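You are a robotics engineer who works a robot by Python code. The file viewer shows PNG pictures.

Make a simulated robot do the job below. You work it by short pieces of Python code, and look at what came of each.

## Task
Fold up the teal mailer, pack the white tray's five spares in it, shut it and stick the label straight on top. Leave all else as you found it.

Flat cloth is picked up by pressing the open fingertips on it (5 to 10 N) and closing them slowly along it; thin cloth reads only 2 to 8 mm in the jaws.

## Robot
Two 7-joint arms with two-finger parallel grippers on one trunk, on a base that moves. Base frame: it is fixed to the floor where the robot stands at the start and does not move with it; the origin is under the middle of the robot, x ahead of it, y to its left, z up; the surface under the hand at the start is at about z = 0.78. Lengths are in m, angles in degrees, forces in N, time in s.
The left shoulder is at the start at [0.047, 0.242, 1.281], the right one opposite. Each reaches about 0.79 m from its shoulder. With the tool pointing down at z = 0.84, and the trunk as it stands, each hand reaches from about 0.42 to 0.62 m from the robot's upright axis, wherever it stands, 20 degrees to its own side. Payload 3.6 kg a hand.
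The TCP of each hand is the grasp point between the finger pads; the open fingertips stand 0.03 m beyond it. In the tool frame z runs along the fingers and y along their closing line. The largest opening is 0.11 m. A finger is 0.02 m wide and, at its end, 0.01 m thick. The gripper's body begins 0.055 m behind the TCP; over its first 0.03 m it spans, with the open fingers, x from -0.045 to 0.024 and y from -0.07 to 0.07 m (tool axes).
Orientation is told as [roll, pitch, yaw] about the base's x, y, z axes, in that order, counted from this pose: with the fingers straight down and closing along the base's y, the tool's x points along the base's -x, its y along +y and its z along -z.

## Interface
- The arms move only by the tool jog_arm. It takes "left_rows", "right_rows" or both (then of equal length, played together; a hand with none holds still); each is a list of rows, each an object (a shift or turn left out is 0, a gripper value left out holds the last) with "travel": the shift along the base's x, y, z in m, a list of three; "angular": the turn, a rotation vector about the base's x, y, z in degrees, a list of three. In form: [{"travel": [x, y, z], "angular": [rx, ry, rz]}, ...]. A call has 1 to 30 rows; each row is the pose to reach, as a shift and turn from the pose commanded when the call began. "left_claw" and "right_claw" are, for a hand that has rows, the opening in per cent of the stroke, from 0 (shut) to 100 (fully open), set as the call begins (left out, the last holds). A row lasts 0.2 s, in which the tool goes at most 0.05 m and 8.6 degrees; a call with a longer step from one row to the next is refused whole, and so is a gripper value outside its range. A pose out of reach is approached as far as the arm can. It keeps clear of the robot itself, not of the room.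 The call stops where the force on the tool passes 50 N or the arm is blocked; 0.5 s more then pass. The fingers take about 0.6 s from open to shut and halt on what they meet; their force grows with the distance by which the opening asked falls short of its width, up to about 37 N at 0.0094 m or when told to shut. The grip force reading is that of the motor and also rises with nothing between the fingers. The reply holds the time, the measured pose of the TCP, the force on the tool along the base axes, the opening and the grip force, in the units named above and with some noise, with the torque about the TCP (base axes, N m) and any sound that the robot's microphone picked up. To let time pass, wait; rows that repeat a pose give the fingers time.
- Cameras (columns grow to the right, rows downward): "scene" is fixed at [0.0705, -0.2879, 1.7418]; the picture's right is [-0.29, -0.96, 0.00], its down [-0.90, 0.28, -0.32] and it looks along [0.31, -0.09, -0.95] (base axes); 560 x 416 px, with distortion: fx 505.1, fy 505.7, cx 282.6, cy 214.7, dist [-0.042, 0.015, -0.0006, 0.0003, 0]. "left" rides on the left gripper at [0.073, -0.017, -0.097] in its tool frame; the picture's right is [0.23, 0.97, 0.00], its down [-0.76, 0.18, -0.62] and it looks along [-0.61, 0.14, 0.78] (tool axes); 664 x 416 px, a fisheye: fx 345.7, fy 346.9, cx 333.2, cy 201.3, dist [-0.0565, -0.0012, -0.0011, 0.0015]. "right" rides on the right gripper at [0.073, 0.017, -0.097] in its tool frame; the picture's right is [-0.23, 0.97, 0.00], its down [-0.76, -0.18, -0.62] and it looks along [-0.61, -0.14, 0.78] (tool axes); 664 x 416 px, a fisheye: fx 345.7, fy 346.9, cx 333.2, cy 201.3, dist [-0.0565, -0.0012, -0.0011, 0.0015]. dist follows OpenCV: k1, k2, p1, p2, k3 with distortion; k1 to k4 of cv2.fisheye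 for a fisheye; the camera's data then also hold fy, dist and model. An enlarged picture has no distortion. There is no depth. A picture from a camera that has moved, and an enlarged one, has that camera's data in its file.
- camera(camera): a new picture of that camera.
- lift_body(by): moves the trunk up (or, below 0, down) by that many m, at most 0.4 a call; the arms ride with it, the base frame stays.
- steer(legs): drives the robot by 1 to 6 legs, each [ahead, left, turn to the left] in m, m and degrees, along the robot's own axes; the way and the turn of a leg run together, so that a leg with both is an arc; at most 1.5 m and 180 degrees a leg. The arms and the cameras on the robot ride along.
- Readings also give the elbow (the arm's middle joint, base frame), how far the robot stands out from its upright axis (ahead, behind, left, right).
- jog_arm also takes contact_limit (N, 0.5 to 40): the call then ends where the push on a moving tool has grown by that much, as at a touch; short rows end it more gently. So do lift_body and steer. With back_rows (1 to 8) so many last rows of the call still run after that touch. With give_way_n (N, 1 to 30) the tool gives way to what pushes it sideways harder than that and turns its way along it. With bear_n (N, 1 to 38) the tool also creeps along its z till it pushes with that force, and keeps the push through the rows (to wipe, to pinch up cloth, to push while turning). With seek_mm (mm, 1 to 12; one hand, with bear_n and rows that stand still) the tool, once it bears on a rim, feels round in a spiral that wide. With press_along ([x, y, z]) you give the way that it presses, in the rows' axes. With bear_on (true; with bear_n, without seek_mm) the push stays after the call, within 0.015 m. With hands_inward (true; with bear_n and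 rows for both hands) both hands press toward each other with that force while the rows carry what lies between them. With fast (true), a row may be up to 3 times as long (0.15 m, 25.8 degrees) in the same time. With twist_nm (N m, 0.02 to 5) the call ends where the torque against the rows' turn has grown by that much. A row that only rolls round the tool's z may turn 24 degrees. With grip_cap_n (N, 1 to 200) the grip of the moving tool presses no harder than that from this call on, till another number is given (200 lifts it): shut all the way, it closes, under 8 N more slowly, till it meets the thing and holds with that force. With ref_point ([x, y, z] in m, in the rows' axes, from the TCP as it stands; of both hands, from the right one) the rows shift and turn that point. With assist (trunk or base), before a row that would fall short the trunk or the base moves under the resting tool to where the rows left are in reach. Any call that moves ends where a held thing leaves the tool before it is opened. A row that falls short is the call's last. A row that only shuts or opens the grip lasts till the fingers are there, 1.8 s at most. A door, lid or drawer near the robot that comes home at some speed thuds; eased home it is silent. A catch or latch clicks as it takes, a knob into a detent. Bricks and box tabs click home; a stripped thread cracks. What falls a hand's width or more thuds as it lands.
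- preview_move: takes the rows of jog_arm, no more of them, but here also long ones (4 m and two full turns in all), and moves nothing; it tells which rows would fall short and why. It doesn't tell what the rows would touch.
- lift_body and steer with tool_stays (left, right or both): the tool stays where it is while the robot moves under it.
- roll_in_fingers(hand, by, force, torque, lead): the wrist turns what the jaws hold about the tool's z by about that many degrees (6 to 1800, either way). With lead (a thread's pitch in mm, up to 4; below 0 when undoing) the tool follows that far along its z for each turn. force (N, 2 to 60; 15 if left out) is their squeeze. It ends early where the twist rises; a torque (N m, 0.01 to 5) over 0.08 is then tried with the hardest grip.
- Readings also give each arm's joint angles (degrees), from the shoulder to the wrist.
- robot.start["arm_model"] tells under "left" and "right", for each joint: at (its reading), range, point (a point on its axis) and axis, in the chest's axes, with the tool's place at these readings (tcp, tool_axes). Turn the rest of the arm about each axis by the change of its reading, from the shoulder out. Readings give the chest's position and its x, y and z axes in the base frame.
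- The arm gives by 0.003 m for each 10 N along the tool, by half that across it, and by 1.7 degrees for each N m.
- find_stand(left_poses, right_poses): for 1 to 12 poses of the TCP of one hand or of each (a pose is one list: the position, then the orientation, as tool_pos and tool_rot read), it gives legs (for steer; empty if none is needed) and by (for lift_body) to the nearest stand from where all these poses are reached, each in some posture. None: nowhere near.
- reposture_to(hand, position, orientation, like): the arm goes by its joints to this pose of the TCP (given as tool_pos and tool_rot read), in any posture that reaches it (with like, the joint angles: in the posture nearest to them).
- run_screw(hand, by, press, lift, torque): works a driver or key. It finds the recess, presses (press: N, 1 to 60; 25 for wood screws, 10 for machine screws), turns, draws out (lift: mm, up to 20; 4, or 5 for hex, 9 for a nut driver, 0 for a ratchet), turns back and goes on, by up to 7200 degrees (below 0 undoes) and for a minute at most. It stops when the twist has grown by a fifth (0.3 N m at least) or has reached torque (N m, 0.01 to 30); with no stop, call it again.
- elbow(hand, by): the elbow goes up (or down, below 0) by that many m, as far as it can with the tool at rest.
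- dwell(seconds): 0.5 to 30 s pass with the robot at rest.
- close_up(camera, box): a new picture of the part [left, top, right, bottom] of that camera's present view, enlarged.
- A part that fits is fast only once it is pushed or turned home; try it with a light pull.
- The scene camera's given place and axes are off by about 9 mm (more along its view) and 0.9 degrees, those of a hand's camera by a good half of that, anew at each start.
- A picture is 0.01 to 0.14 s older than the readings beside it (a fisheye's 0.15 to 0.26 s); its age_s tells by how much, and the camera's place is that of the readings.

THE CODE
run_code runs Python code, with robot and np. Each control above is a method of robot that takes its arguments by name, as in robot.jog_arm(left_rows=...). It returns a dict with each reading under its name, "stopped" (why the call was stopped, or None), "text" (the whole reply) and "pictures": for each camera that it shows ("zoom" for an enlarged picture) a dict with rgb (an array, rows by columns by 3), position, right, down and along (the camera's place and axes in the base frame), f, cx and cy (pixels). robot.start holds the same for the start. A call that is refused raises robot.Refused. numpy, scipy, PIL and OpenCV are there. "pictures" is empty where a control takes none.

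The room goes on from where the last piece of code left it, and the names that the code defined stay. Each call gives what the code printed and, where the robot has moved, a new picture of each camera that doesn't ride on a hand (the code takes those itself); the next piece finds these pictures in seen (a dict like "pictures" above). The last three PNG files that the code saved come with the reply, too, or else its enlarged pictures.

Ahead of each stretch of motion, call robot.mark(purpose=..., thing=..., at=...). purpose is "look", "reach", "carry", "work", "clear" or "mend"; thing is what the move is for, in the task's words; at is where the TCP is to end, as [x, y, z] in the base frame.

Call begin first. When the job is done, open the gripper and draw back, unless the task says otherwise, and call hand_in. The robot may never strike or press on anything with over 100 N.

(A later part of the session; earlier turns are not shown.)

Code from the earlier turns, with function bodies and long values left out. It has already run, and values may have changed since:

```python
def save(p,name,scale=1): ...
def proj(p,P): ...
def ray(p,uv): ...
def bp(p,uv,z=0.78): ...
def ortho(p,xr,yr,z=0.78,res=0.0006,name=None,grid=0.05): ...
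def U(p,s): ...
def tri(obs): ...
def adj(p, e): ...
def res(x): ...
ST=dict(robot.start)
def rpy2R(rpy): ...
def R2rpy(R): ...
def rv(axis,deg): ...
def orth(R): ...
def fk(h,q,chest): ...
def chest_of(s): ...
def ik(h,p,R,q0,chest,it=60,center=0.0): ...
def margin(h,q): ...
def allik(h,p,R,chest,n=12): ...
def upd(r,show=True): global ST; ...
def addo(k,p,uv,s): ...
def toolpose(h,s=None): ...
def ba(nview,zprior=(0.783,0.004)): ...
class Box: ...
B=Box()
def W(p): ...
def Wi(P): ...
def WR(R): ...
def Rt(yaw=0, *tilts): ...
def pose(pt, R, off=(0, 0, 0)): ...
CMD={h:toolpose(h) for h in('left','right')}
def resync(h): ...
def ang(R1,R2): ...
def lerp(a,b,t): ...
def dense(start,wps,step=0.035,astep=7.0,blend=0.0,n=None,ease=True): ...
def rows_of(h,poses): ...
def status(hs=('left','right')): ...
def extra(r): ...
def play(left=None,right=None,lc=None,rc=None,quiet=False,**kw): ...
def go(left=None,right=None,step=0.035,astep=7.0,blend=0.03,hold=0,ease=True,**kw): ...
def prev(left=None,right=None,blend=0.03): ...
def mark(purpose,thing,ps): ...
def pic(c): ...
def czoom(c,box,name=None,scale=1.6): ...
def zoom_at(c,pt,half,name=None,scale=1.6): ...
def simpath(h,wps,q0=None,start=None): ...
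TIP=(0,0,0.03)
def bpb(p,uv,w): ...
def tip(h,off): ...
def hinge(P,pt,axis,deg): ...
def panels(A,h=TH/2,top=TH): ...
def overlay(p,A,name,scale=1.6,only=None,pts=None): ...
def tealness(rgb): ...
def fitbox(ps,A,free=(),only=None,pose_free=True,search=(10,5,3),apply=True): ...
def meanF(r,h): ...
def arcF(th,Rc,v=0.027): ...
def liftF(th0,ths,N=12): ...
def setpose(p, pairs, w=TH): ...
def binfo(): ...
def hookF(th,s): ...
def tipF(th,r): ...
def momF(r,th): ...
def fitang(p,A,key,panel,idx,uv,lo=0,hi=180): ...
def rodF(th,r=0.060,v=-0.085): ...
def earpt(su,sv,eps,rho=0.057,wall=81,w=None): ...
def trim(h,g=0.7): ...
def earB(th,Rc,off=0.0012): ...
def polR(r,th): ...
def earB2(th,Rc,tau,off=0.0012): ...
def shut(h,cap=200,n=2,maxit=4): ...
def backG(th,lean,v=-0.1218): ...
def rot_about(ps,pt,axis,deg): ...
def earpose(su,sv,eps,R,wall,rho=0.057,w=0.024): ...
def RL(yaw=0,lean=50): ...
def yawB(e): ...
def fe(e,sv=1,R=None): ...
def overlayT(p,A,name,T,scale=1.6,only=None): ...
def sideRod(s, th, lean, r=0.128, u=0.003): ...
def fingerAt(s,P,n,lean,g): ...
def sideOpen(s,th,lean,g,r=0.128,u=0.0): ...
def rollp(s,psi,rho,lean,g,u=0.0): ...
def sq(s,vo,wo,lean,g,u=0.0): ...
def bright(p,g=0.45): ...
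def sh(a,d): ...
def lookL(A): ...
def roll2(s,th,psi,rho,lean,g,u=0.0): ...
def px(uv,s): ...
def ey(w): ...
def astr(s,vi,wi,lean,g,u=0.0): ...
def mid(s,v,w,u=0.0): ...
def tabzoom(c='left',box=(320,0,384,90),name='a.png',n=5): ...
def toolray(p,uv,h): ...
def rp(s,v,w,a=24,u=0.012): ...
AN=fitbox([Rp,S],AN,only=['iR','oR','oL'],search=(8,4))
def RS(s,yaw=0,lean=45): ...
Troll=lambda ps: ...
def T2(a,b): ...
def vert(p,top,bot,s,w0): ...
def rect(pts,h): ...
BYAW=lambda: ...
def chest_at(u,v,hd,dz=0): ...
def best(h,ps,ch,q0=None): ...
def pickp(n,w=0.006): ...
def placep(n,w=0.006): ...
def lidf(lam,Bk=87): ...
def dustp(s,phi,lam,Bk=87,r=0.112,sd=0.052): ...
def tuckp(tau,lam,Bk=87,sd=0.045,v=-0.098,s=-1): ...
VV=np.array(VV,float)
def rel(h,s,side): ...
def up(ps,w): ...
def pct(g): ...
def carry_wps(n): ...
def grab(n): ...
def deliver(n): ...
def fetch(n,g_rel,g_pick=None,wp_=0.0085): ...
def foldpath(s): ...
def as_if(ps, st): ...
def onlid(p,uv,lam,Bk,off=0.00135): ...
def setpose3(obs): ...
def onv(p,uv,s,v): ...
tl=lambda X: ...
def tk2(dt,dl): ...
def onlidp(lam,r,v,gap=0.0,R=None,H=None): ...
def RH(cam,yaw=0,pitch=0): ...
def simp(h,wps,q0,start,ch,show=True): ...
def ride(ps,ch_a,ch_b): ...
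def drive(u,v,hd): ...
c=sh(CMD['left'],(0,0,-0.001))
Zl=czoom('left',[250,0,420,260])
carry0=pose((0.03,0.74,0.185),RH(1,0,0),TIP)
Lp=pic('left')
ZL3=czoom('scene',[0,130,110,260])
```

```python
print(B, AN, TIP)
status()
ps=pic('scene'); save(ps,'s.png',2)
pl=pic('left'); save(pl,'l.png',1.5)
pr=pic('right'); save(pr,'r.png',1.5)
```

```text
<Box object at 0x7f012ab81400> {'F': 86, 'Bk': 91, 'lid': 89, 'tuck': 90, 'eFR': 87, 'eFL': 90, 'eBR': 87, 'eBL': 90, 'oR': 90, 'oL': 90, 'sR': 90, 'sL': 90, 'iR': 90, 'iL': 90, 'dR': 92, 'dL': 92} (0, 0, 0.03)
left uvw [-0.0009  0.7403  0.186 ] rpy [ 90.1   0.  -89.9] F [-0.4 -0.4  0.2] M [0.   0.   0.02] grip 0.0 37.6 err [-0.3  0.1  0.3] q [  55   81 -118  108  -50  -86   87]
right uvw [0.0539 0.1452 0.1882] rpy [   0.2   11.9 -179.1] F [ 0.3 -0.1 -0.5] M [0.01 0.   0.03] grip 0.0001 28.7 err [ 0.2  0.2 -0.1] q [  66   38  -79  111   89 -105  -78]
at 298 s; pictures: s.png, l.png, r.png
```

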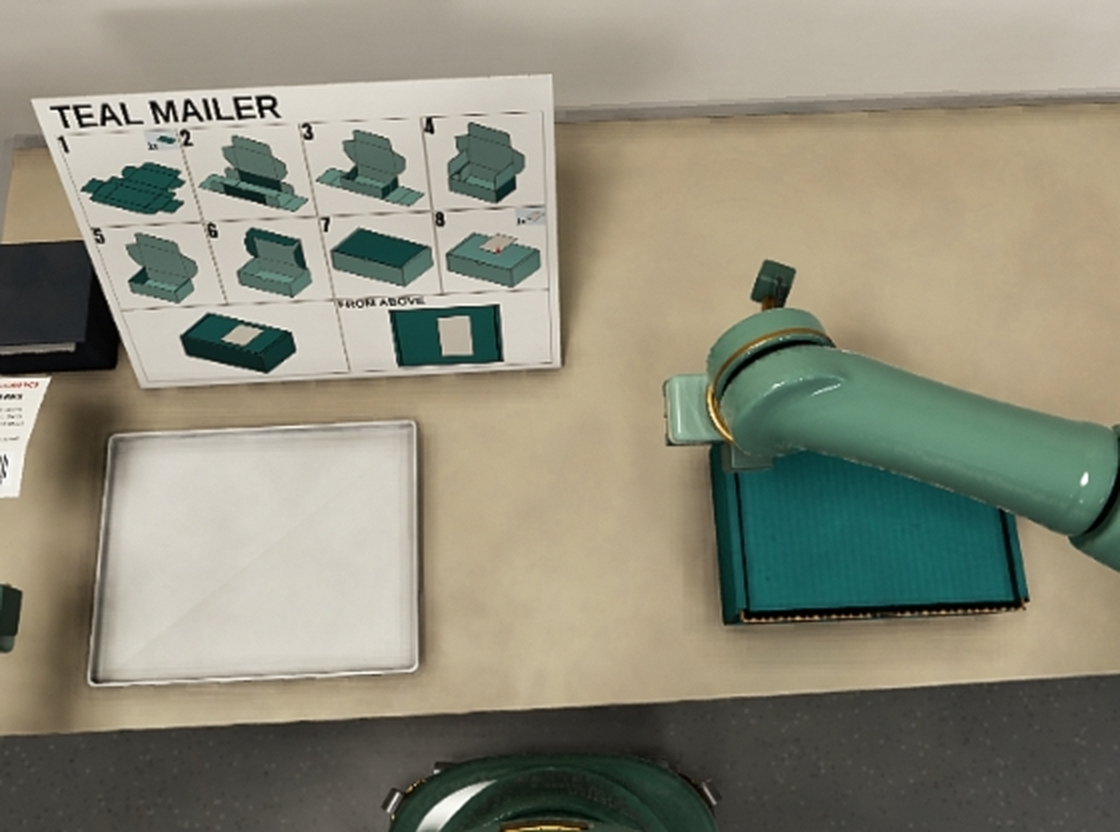

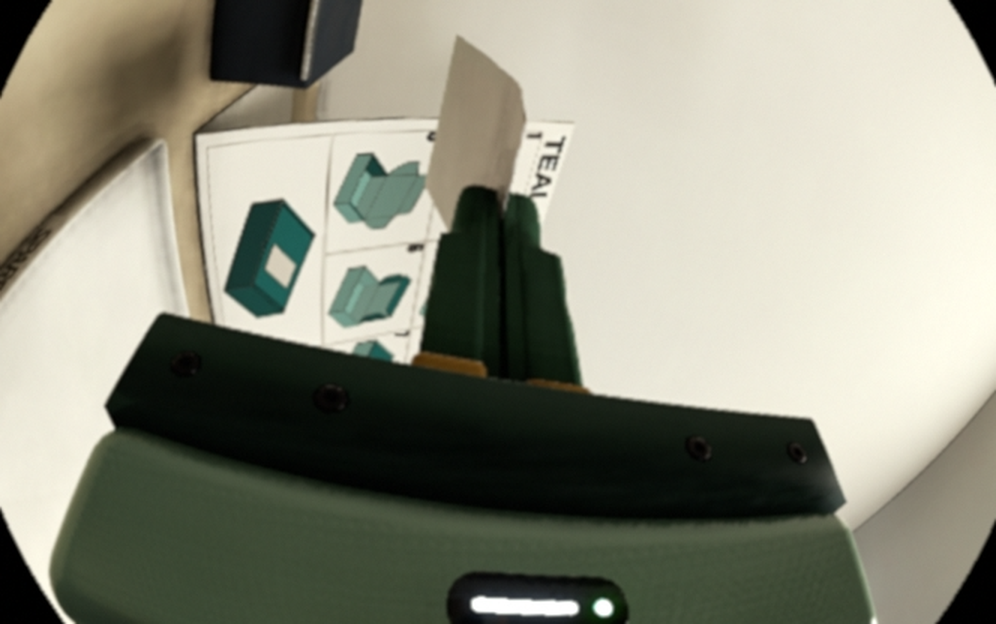

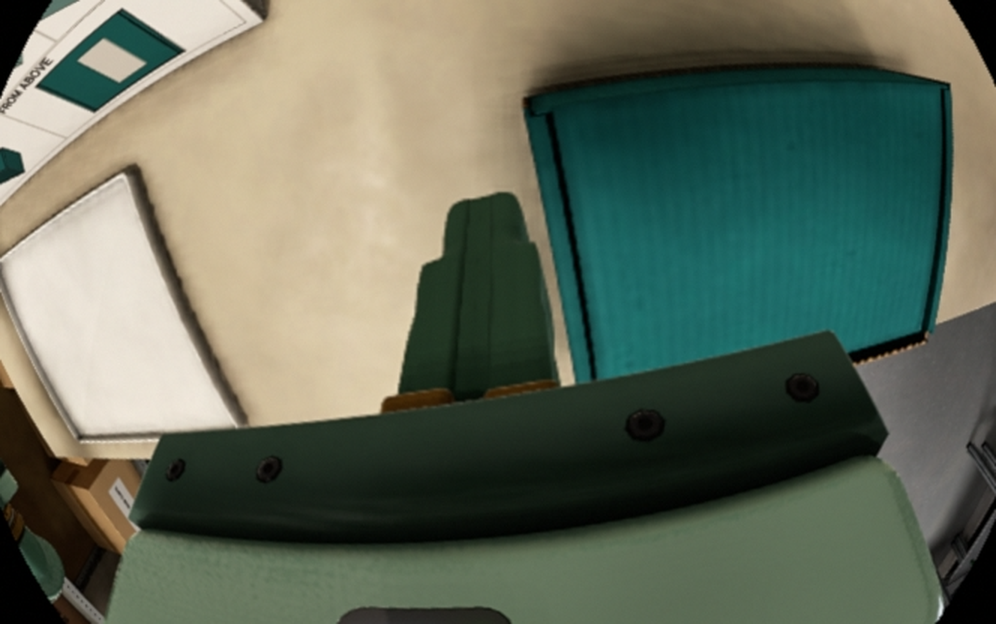

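```python
z1=czoom('scene',[160,135,290,195],'z1.png')
z2=czoom('scene',[205,95,290,155],'z2.png')
z3=czoom('left',[250,0,400,170],'z3.png')
```

```text
at 298 s; pictures: z1.png, z2.png, z3.png
```

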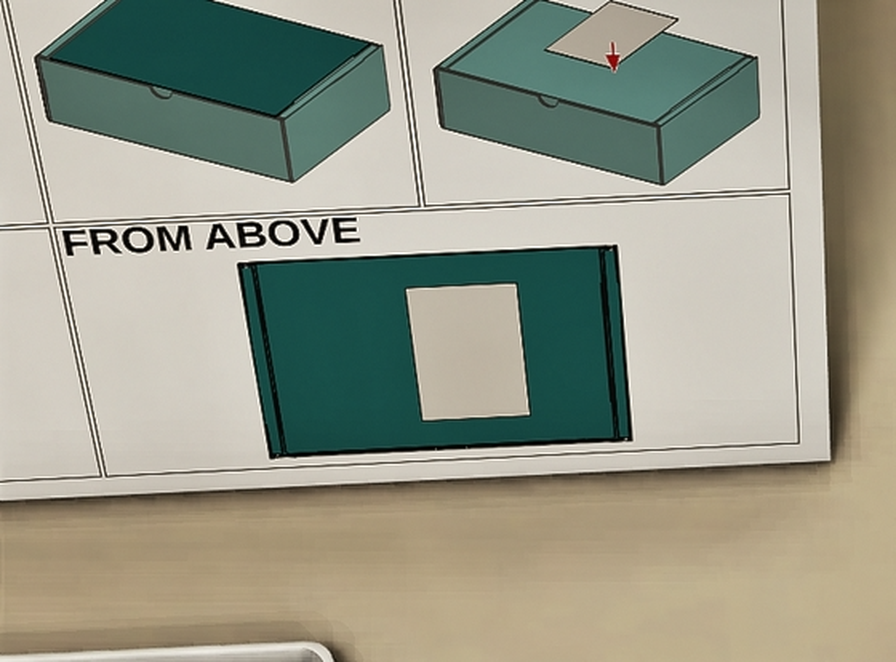

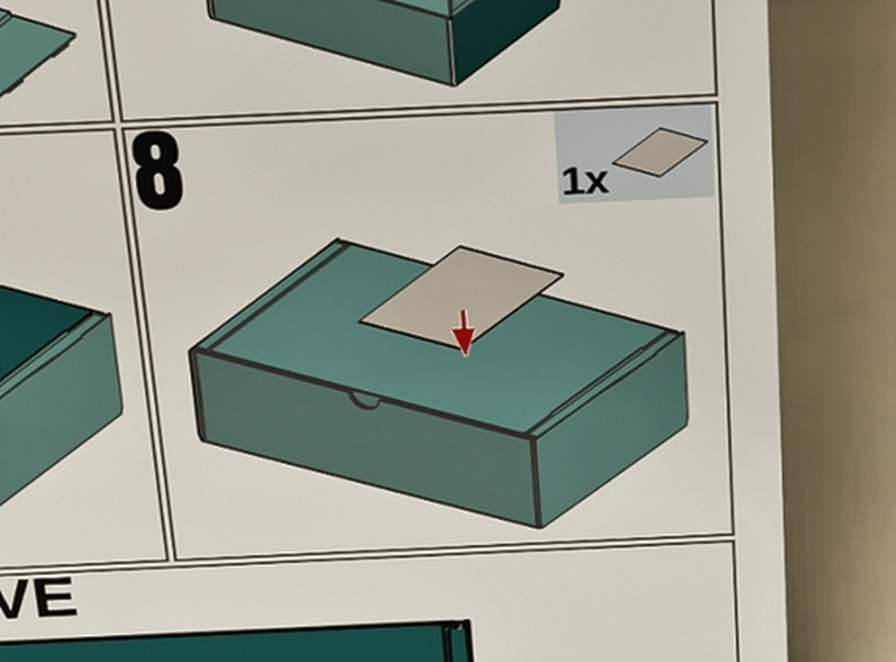

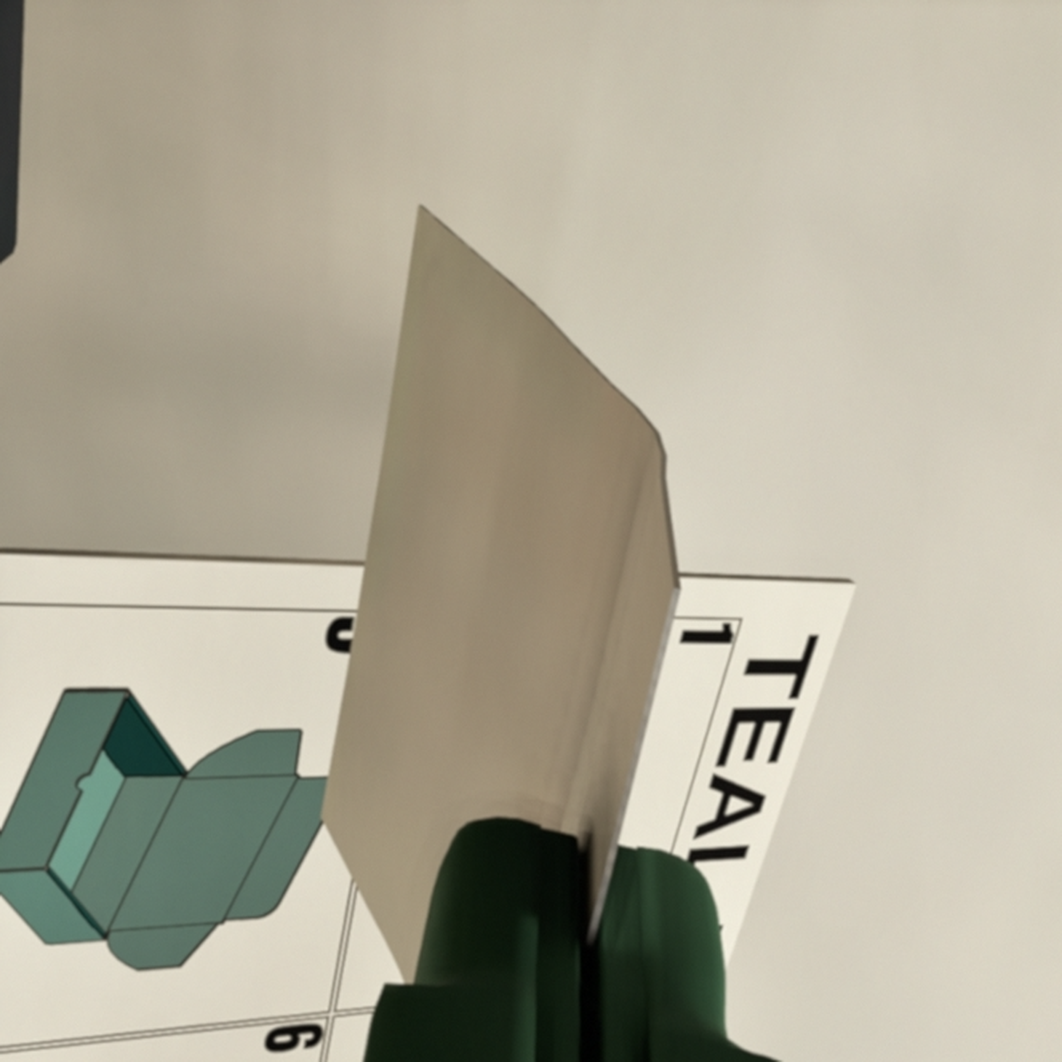

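```python
print(z3['rgb'].shape)
s=1062/z3['rgb'].shape[1]
def onx(p,uv,s,x,h='left'):
    o,d=toolray(p,px(uv,s),h); t=(x-o[0])/d[0]; return o+t*d
P,R=toolpose('left'); print('tool axes in box',(B.R.T@R).round(2))
for nm,uv,x in [('farR',(420,206),-0.0392),('e1',(530,298),-0.0392),('e2',(612,385),-0.0392),('e2b',(640,410),-0.0392),('e3',(658,434),-0.0392),('e4',(665,460),-0.0392),('e5',(665,478),-0.0392),('nearR',(679,588),-0.0392),('farL',(323,822),0.0372),('l2',(405,980),0.0372)]:
    print(nm,(onx(z3,uv,s,x)*1000).round(1))
```

```text
(664, 664, 3)
tool axes in box [[-0. -0.  1.]
 [ 1. -0.  0.]
 [ 0.  1.  0.]]
farR [-39.2 -45.  576.9]
e1 [-39.2  -4.7 478.9]
e2 [-39.2  19.2 399.3]
e2b [-39.2  26.4 380.8]
e3 [-39.2  30.5 361.8]
e4 [-39.2  31.4 339.8]
e5 [-39.2  30.8 324.5]
nearR [-39.2  30.7 249.2]
farL [ 37.2 -19.6 -34.4]
l2 [ 37.2 -15.1 -45.9]
at 298 s; pictures: none, as the robot has not moved
```

```python
for nm,uv,x in [('farL',(420,206),0.0372),('e1',(530,298),0.0372),('e2',(612,385),0.0372),('e2b',(640,410),0.0372),('e3',(658,434),0.0372),('e4',(665,460),0.0372),('e5',(665,478),0.0372),('nearL',(679,588),0.0372),('farR',(323,822),-0.0392),('r2',(405,980),-0.0392)]:
    print(nm,(onx(z3,uv,s,x)*1000).round(1))
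```

```text
farL [ 37.2 -25.7 111.7]
e1 [ 37.2 -12.9  80.5]
e2 [37.2 -5.3 55.3]
e2b [37.2 -3.  49.4]
e3 [37.2 -1.7 43.3]
e4 [37.2 -1.4 36.3]
e5 [37.2 -1.6 31.5]
nearL [37.2 -1.7  7.6]
farR [-39.2 -25.8 117.1]
r2 [-39.2 -11.6  80.8]
at 298 s; pictures: none, as the robot has not moved
```

```python
print(ST['stands out'], ST['robot x, y, heading'])
chn=chest_of(ST)
VL=-0.0205
def Lp(u,w,pitch,v=VL,yaw=0): return pose((u,v,w),RH(1,yaw,pitch),TIP)
print((RH(1,0,20)).round(2))
for st in [(-0.47,-0.08,5),(-0.47,-0.05,0),(-0.50,-0.08,0),(-0.50,-0.12,0),(-0.47,-0.12,0),(-0.52,-0.10,5),(-0.45,-0.10,0),(-0.55,-0.10,0)]:
    ch=chest_at(*st); l0=ride(CMD['left'],chn,ch); r0=ride(CMD['right'],chn,ch)
    print(st,Wi(l0[0]).round(2),Wi(r0[0]).round(2))
    q,_,_=simp('left',[Lp(-0.045,0.15,5),Lp(-0.042,0.091,18)],ST['left_joint angles'],l0,ch)
    simp('left',[Lp(-0.08,0.10,18),Lp(-0.10,0.16,18,v=0.15)],q,Lp(-0.042,0.091,18),ch)
    simp('right',[pose((0.045,VL,0.12),Rt(180,(VV,-5)),TIP),pose((0.045,VL,0.078),Rt(180,(VV,-5)),TIP),pose((-0.05,VL,0.078),Rt(180,(VV,-5)),TIP)],ST['right_joint angles'],r0,ch)
```

```text
[0.52, 0.304, 0.611, 0.478] [-0.0999, -0.2208, -16.3]
[[-0.    0.34  0.94]
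 [ 1.    0.    0.  ]
 [-0.    0.94 -0.34]]
(-0.47, -0.08, 5) [-0.13  0.4   0.19] [-0.02 -0.19  0.19]
left [ 15.  16. -69.  98. -35. -75.  15.] err 0.0000 margin 26 end 39 elbow [-0.39  0.23  0.2 ]
left [  1.  50. -56. 130. -30. -70.  15.] err 0.0000 margin 14 end 14 elbow [-0.46  0.39  0.28]
right [  62.    6.  -86.   81.   85. -102.  -67.] err 0.0000 margin 21 end 29 elbow [-0.14 -0.3   0.34]
(-0.47, -0.05, 0) [-0.09  0.39  0.19] [-0.03 -0.2   0.19]
left [ 12.  14. -67.  98. -36. -79.  17.] err 0.0000 margin 25 end 37 elbow [-0.37  0.24  0.2 ]
left [ -4.  47. -54. 131. -32. -76.  16.] err 0.0000 margin 13 end 13 elbow [-0.44  0.4   0.27]
right [  61.    5.  -86.   81.   84. -102.  -72.] err 0.0000 margin 19 end 28 elbow [-0.16 -0.29  0.33]
(-0.5, -0.08, 0) [-0.12  0.36  0.19] [-0.06 -0.23  0.19]
left [ 17.  19. -67.  98. -31. -77.  18.] err 0.0000 margin 27 end 42 elbow [-0.38  0.24  0.21]
left [  1.  52. -53. 129. -28. -72.  19.] err 0.0000 margin 15 end 15 elbow [-0.45  0.39  0.29]
right [  62.   -3.  -83.   67.   83. -100.  -79.] err 0.0058 margin 0 end 20 elbow [-0.19 -0.28  0.34]
(-0.5, -0.12, 0) [-0.12  0.32  0.19] [-0.06 -0.27  0.19]
left [ 17.  26. -68. 102. -30. -76.  21.] err 0.0000 margin 27 end 42 elbow [-0.38  0.23  0.22]
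left [  1.  61. -54. 129. -29. -70.  27.] err 0.0000 margin 15 end 15 elbow [-0.45  0.38  0.33]
right [ 61. -11. -81.  57.  80. -99. -82.] err 0.0711 margin 0 end 12 elbow [-0.2  -0.27  0.34]
(-0.47, -0.12, 0) [-0.09  0.32  0.19] [-0.03 -0.27  0.19]
left [ 13.  27. -68. 105. -32. -78.  21.] err 0.0000 margin 26 end 39 elbow [-0.37  0.24  0.22]
left [ -4.  63. -54. 132. -33. -73.  31.] err 0.0000 margin 12 end 12 elbow [-0.43  0.39  0.34]
right [  61.   -8.  -85.   66.   83. -101.  -74.] err 0.0229 margin 0 end 15 elbow [-0.17 -0.29  0.34]
(-0.52, -0.1, 5) [-0.18  0.38  0.19] [-0.07 -0.21  0.19]
left [ 22.  18. -69.  94. -30. -71.  16.] err 0.0000 margin 28 end 41 elbow [-0.4   0.22  0.21]
left [ 10.  51. -55. 124. -24. -65.  14.] err 0.0000 margin 20 end 20 elbow [-0.48  0.37  0.29]
right [ 170.  -23.   -2.    2.  137. -129. -172.] err 1.2179 margin 0 end 0 elbow [-0.42 -0.21  0.79]
(-0.45, -0.1, 0) [-0.07  0.34  0.19] [-0.01 -0.25  0.19]
left [ 10.  24. -68. 106. -35. -80.  20.] err 0.0000 margin 25 end 38 elbow [-0.36  0.24  0.21]
left [ -7.  59. -55. 134. -35. -76.  28.] err 0.0000 margin 10 end 10 elbow [-0.42  0.4   0.32]
right [  61.   -3.  -87.   76.   84. -103.  -68.] err 0.0000 margin 11 end 20 elbow [-0.15 -0.3   0.33]
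(-0.55, -0.1, 0) [-0.17  0.34  0.19] [-0.11 -0.25  0.19]
left [ 24.  20. -67.  93. -27. -73.  19.] err 0.0000 margin 30 end 43 elbow [-0.39  0.22  0.22]
left [ 10.  54. -54. 123. -22. -67.  19.] err 0.0000 margin 21 end 21 elbow [-0.47  0.38  0.3 ]
right [ 61. -15. -70.  43.  74. -97. -96.] err 0.1018 margin 0 end 8 elbow [-0.25 -0.24  0.35]
at 298 s; pictures: none, as the robot has not moved
```

```python
for st in [(-0.47,-0.08,5),(-0.49,-0.06,5),(-0.47,-0.05,0)]:
    print('==',st)
    prev(left=[as_if(Lp(-0.045,0.15,5),st),as_if(Lp(-0.042,0.091,18),st),as_if(Lp(-0.075,0.10,18),st)])
    prev(right=[as_if(pose((0.045,VL,0.12),Rt(180,(VV,-5)),TIP),st),as_if(pose((0.045,VL,0.078),Rt(180,(VV,-5)),TIP),st),as_if(pose((-0.05,VL,0.078),Rt(180,(VV,-5)),TIP),st)])
st=(-0.47,-0.08,5); ch=chest_at(*st)
q,e,P=ik('left',*Lp(-0.042,0.091,18),np.array([15,16,-69,98,-35,-75,15.]),ch,it=25,center=0.15)
print([Wi(x).round(3) for x in P])
```

```text
== (-0.47, -0.08, 5)
preview: every row is in reach
preview: every row is in reach
== (-0.49, -0.06, 5)
preview: every row is in reach
preview: every row is in reach
== (-0.47, -0.05, 0)
preview: every row is in reach
preview: every row is in reach
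[array([-0.442,  0.096,  0.502]), array([-0.448,  0.164,  0.502]), array([-0.434,  0.191,  0.414]), array([-0.389,  0.23 ,  0.202]), array([-0.341,  0.153,  0.169]), array([-0.251, -0.021,  0.159]), array([-0.199, -0.021,  0.142])]
at 298 s; pictures: scene
```

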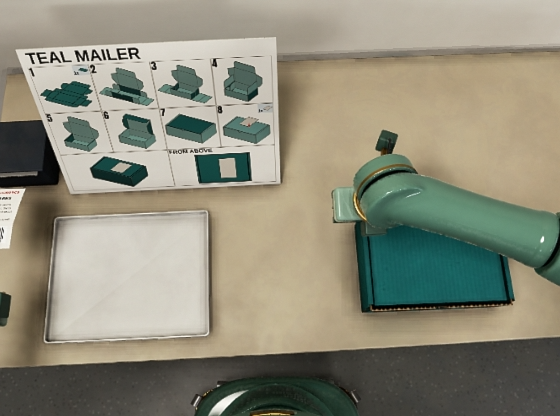

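```python
st=(-0.47,-0.08,5)
mark('carry','label',ride(CMD['left'],chest_of(ST),chest_at(*st)))
r=drive(*st)
ps=pic('scene'); save(ps,'s.png',2)
zs=czoom('scene',[345,195,535,325],'z1.png')
pr=pic('right'); save(pr,'r.png',1.5)
```

```text
>> stops so far: 3, the hardest at 84 N
left uvw [-0.1074  0.3963  0.1863] rpy [ 90.    0.  -84.6] F [ 0.4  0.7 -0.4] M [-0.02 -0.01  0.  ] grip 0.0 36.9 err [0. 0. 0.] q [  55   81 -118  108  -50  -86   87]
right uvw [ 0.005  -0.192   0.1881] rpy [   0.3   11.8 -173.6] F [-0.   0.5 -0.1] M [-0.03  0.    0.01] grip 0.0001 28.7 err [0. 0. 0.] q [  66   38  -79  111   89 -105  -78]
robot [-0.449 -0.081  0.   ] 5.1
at 301 s; pictures: scene, s.png, z1.png, r.png
```

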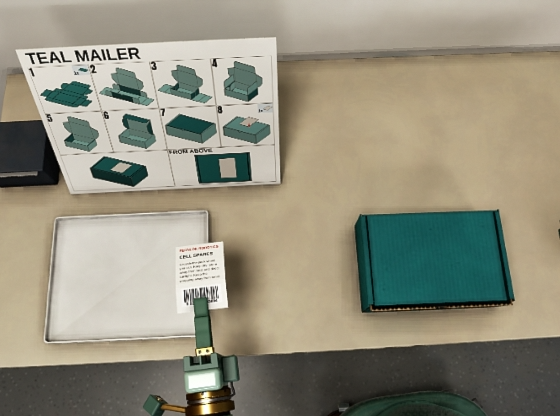

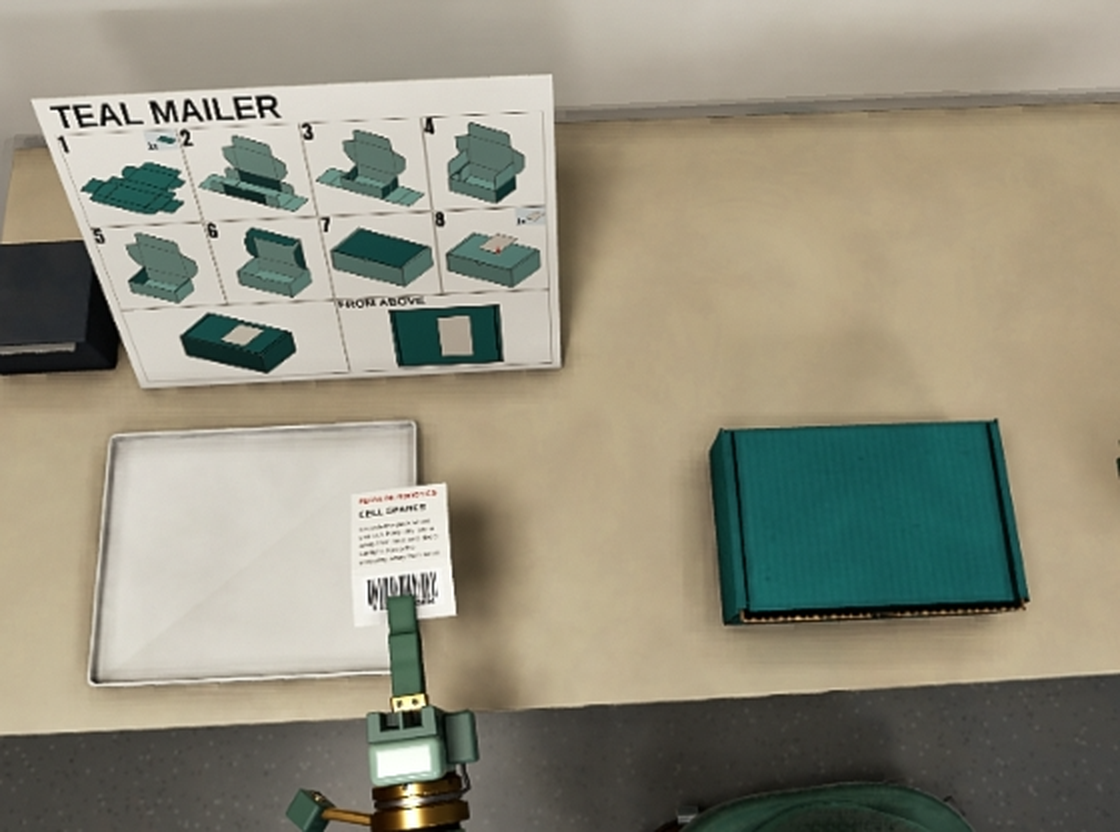

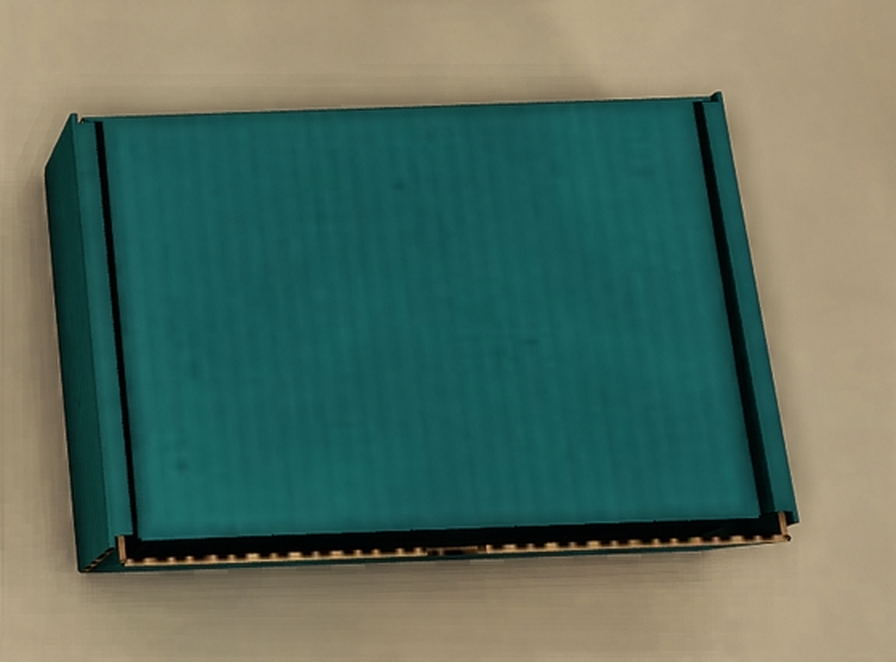

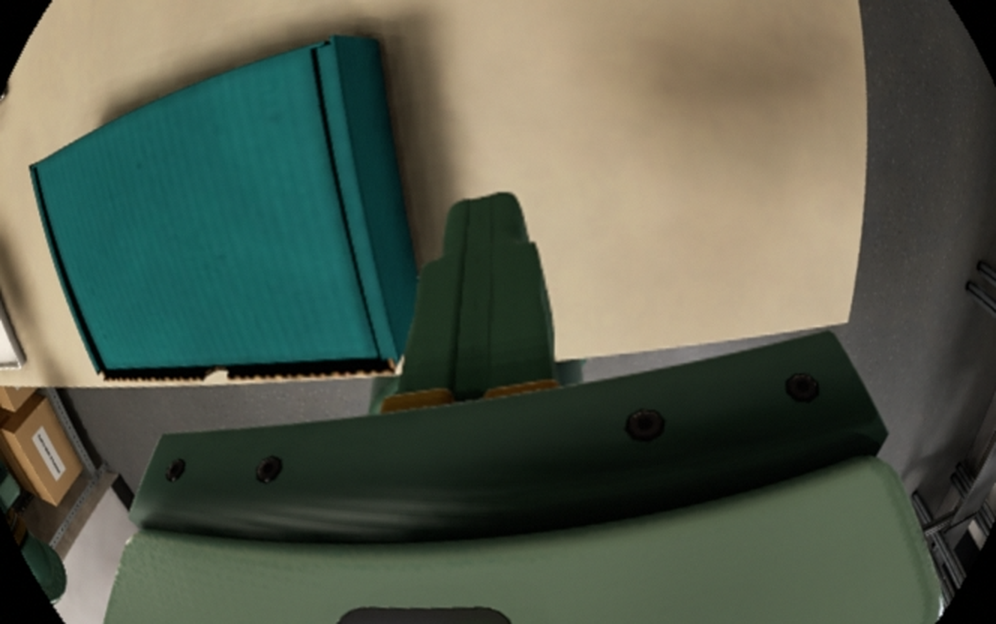

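```python
s=896/zs['rgb'].shape[1]; print(s)
setpose3([(zs,(0.0839,0.1282,0.079),(71,115),s),(zs,(0.0839,-0.1282,0.079),(721,92),s),(zs,(-0.0839,-0.1282,0.079),(799,522),s),(zs,(-0.0795,0.1195,0.0804),(131,535),s),(zs,(-0.0795,-0.1195,0.0804),(773,511),s)])
for nm,uv,w in [('lid FL',(139,539),0.077),('lid FR',(758,517),0.077),('lid BL',(103,122),0.080),('lid BR',(694,101),0.080),('front top L',(124,563),0.079),('front top R',(787,540),0.079)]:
    print(nm,bpb(zs,px(uv,s),w).round(4))
zl=czoom('scene',[150,230,260,330],'z2.png')
```

```text
1.6
shift [-0.1  0.1  0. ] dyaw 0.1 res [[-0.2, -0.7], [0.4, -0.1], [0.1, -0.1], [-0.4, 0.0], [0.1, 0.8]]
lid FL [-0.081  0.116  0.077]
lid FR [-0.0811 -0.1143  0.077 ]
lid BL [0.0802 0.1155 0.08  ]
lid BR [ 0.0807 -0.1165  0.08  ]
front top L [-0.0898  0.1227  0.079 ]
front top R [-0.0902 -0.1226  0.079 ]
at 301 s; pictures: z2.png
```

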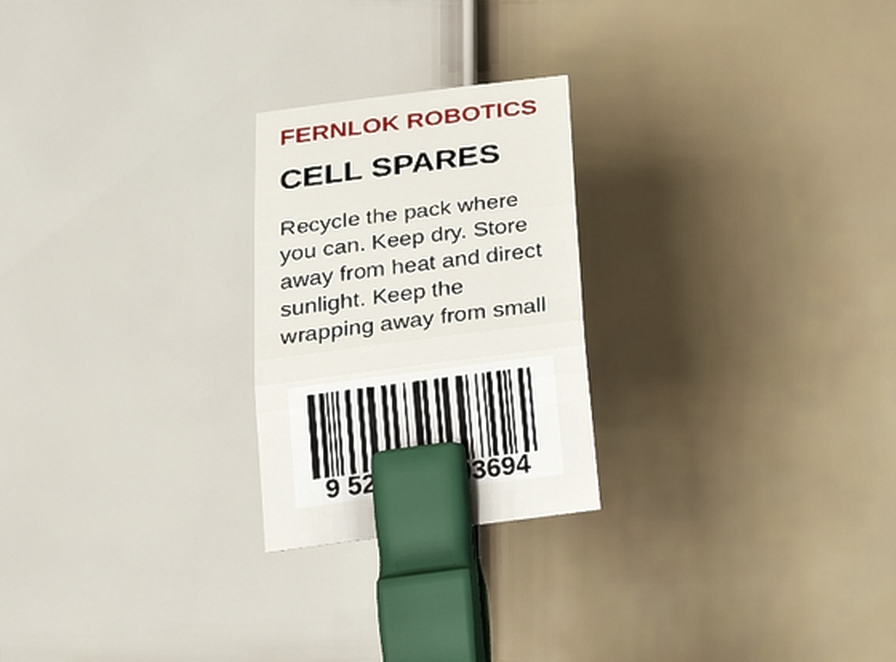

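```python
s=896/zl['rgb'].shape[1]
def ony(p,uv,s,y,h='left'):
    o,d=toolray(p,px(uv,s),h); t=(y-o[1])/d[1]; return o+t*d
C={}
for nm,uv,y in [('nearL',(266,552),0),('nearR',(601,510),0),('farL',(256,113),-0.026),('farR',(568,75),-0.026),('kinkL',(254,388),0),('tipL',(372,452),0.0095),('tipR',(465,441),0.0095)]:
    C[nm]=ony(zl,uv,s,y); print(nm,(C[nm]*1000).round(1))
for a,b in [('nearL','nearR'),('farL','farR')]:
    d=C[a]-C[b]; print(np.linalg.norm(d),np.degrees(np.arctan2(-d[2],d[0])))
```

```text
nearL [35.8  0.  12.2]
nearR [-40.4   0.   11.9]
farL [ 36.4 -26.  122.5]
farR [-40.1 -26.  122.4]
kinkL [36.2  0.  49.8]
tipL [ 8.9  9.5 30. ]
tipR [-12.2   9.5  29.8]
0.07616679988740549 -0.19036909016022954
0.07646232553299805 -0.07289236549994689
at 301 s; pictures: none, as the robot has not moved
```

```python
VT=-0.0184
Lh=Lp(-0.0335,0.125,5,v=VT)
Rh=pose((0.042,-0.10,0.135),Rt(180),TIP)
prev(left=[Lh,Lp(-0.0381,0.090,18,v=VT),Lp(-0.08,0.10,18,v=VT)])
prev(right=[Rh,pose((0.042,VL,0.078),Rt(180),TIP),pose((-0.042,VL,0.078),Rt(180),TIP)])
simpath('left',[Lh]); simpath('right',[Rh])
```

```text
preview: every row is in reach
preview: every row is in reach
left end q [ 13.  18. -72.  99. -51. -78.  25.] worst err 0.0000 min margin 27 elbow [-0.37  0.24  0.2 ]
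right end q [  72.   17.  -83.   80.  102. -104.  -80.] worst err 0.0000 min margin 37 elbow [-0.09 -0.35  0.38]
at 301 s; pictures: scene
```

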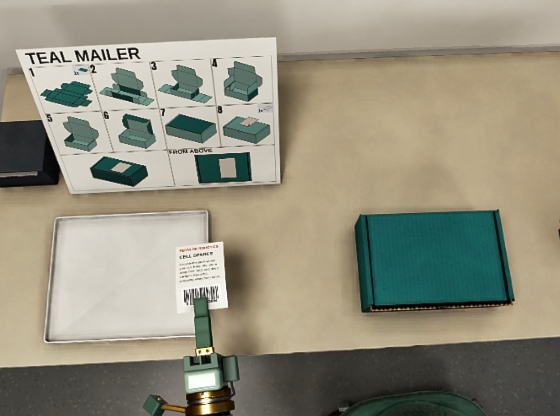

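```python
mark('carry','label',Lh)
r=go(left=[Lh],right=[Rh],step=0.035,rc=pct(0.038))
print(tip('left',TIP).round(4),tip('right',TIP).round(4))
zs=czoom('scene',[345,195,535,325],'z1.png')
pl=pic('left'); save(pl,'l.png',1.5)
pr=pic('right'); save(pr,'r.png',1.5)
```

```text
>> left joints allow a turn about the tool's z of: [280.0, -160.0] | right joints allow a turn about the tool's z of: [280.0, -90.0] | stops so far: 3, the hardest at 84 N
left uvw [-0.0633 -0.0173  0.1283] rpy [ 85.3   0.1 -89.9] F [-0.5  0.3  0.3] M [ 0.02 -0.    0.  ] grip 0.0 36.6 err [0.1 1.1 0.7] q [  40   18 -105   99  -18 -110   52]
right uvw [ 0.042  -0.0997  0.1632] rpy [ 0.000e+00  1.000e-01 -1.798e+02] F [-0.2  0.2  1. ] M [ 0.03 -0.02 -0.01] grip 0.0379 0.0 err [ 0.   0.3 -1.8] q [  69   16  -80   80  100 -107  -80]
[-0.0334 -0.0173  0.1258] [ 0.0421 -0.0997  0.1332]
at 305 s; pictures: scene, z1.png, l.png, r.png
```

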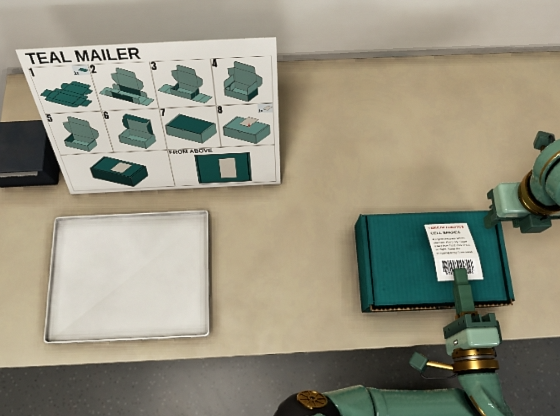

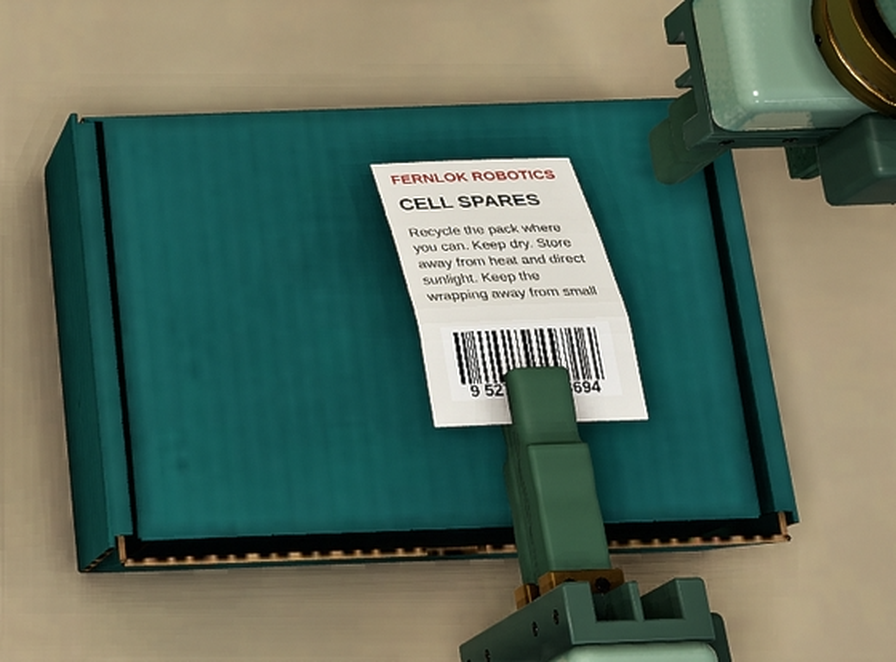

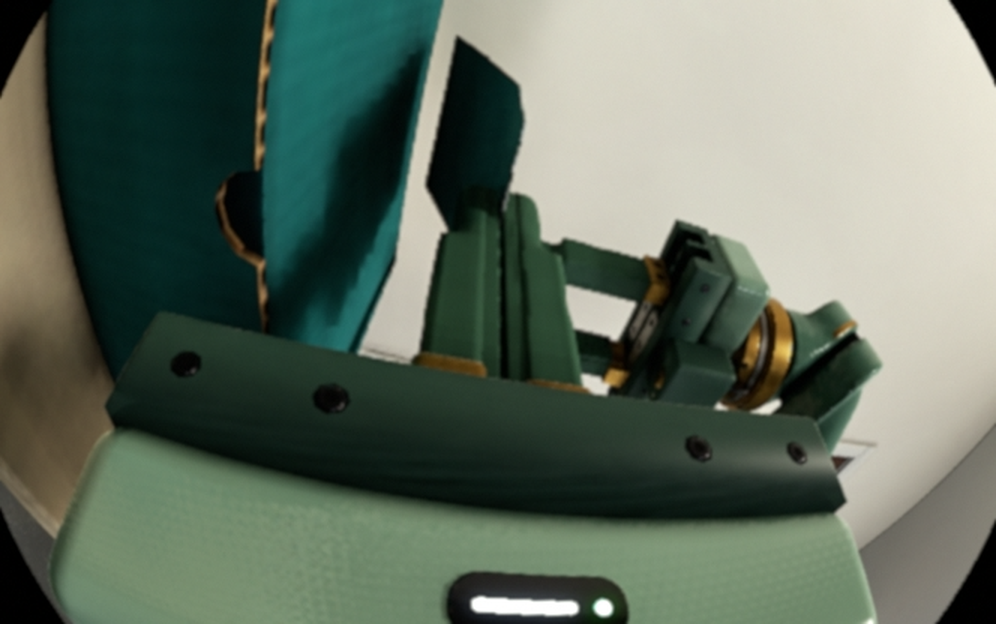

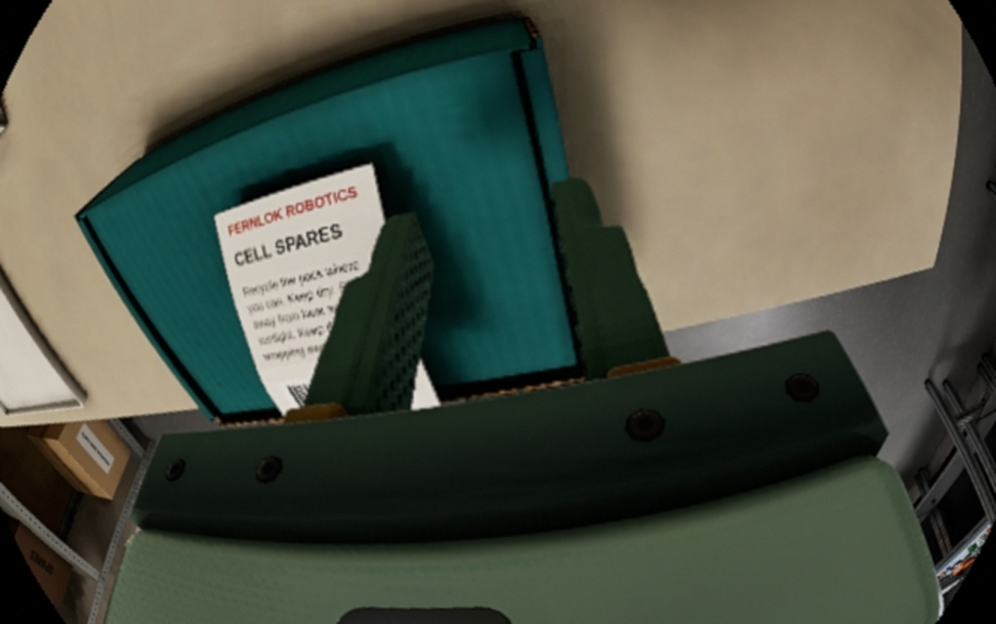

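```python
s=1.6
P,R=toolpose('left')
for nm,uv,y in [('nearL',(435,427),0),('nearR',(648,419),0),('farL',(371,165),-0.0255),('farR',(569,158),-0.0255)]:
    c=ony(zs,uv,s,y); print(nm,(c*1000).round(1),Wi(P+R@c).round(4))
for nm,a,b in [('farL',(371,165),(215,214)),('farR',(569,158),(372,163))]:
    X,e=tri([(zs,px(a,s)),(pr,px(b,1.5))]); print(nm,Wi(X).round(4),np.round(e,4))
# lid height from the left camera (nearly edge-on) and scene camera
zl2=czoom('left',[130,0,370,240],'z2.png')
```

```text
nearL [34.6  0.  11. ] [-0.0523  0.0173  0.1275]
nearR [-41.3   0.   11.1] [-0.0521 -0.0586  0.1273]
farL [ 34.3 -25.5 121. ] [0.0552 0.0172 0.093 ]
farR [-41.8 -25.5 121.1] [ 0.0553 -0.0589  0.0929]
farL [0.057  0.0171 0.0909] [0.0013 0.0013]
farR [ 0.057  -0.0588  0.0909] [0.0014 0.0014]
at 305 s; pictures: z2.png
```

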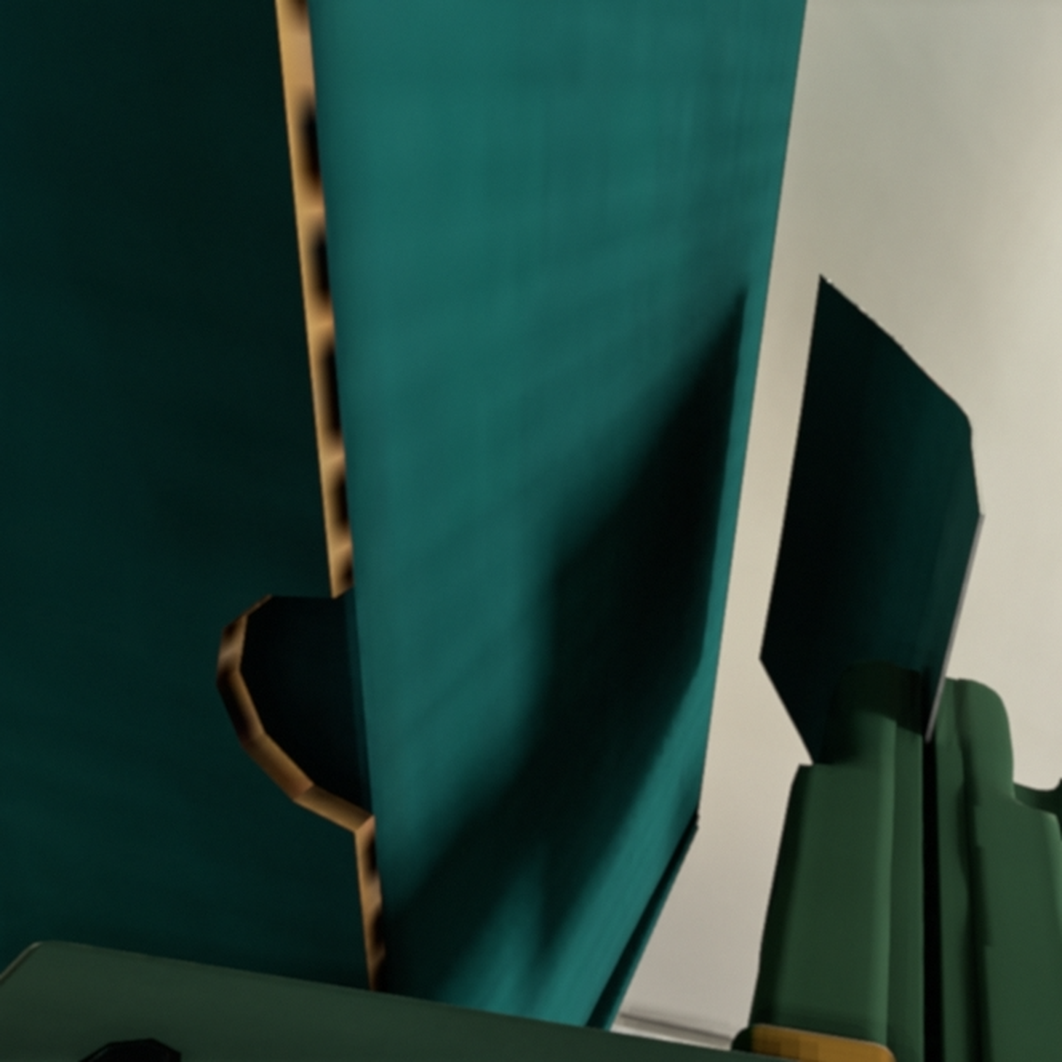

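```python
VT=-0.0178
Lw=[Lp(-0.0328,0.110,6,v=VT),Lp(-0.0363,0.098,12,v=VT),Lp(-0.0375,0.0905,18,v=VT)]
Rw=[pose((0.040,-0.0197,0.118),Rt(180),TIP),pose((0.040,-0.0197,0.088),Rt(180),TIP)]
mark('carry','label',Lw[-1])
L=dense(CMD['left'],Lw,0.008,3.0,blend=0.004,n=8)
Rr=dense(CMD['right'],Rw,0.02,7,blend=0.02,n=9)
r=play(left=L,right=Rr)
print(tip('left',TIP).round(4),tip('right',TIP).round(4))
zs=czoom('scene',[345,195,535,325],'z1.png')
zl2=czoom('left',[200,0,440,240],'z2.png')
pr=pic('right'); save(pr,'r.png',1.5)
```

```text
>> left joints allow a turn about the tool's z of: [270.0, -180.0] | right joints allow a turn about the tool's z of: [260.0, -80.0] | stops so far: 3, the hardest at 84 N
left uvw [-0.0648 -0.0171  0.0998] rpy [ 71.9   0.  -90. ] F [-0.8  1.1  0.4] M [-0.03  0.01  0.  ] grip 0.0 37.1 err [1.2 0.7 0. ] q [  40   20 -103  102   -7 -105   46]
right uvw [ 0.0391 -0.0183  0.1171] rpy [   0.     0.  -179.8] F [ 0.2 -0.1 -0.1] M [ 0.01  0.01 -0.01] grip 0.0379 0.1 err [-0.9  1.4 -0.9] q [  66    0  -81   59   92 -100  -86]
[-0.0363 -0.0171  0.0905] [ 0.0391 -0.0183  0.0871]
at 307 s; pictures: scene, z1.png, z2.png, r.png
```

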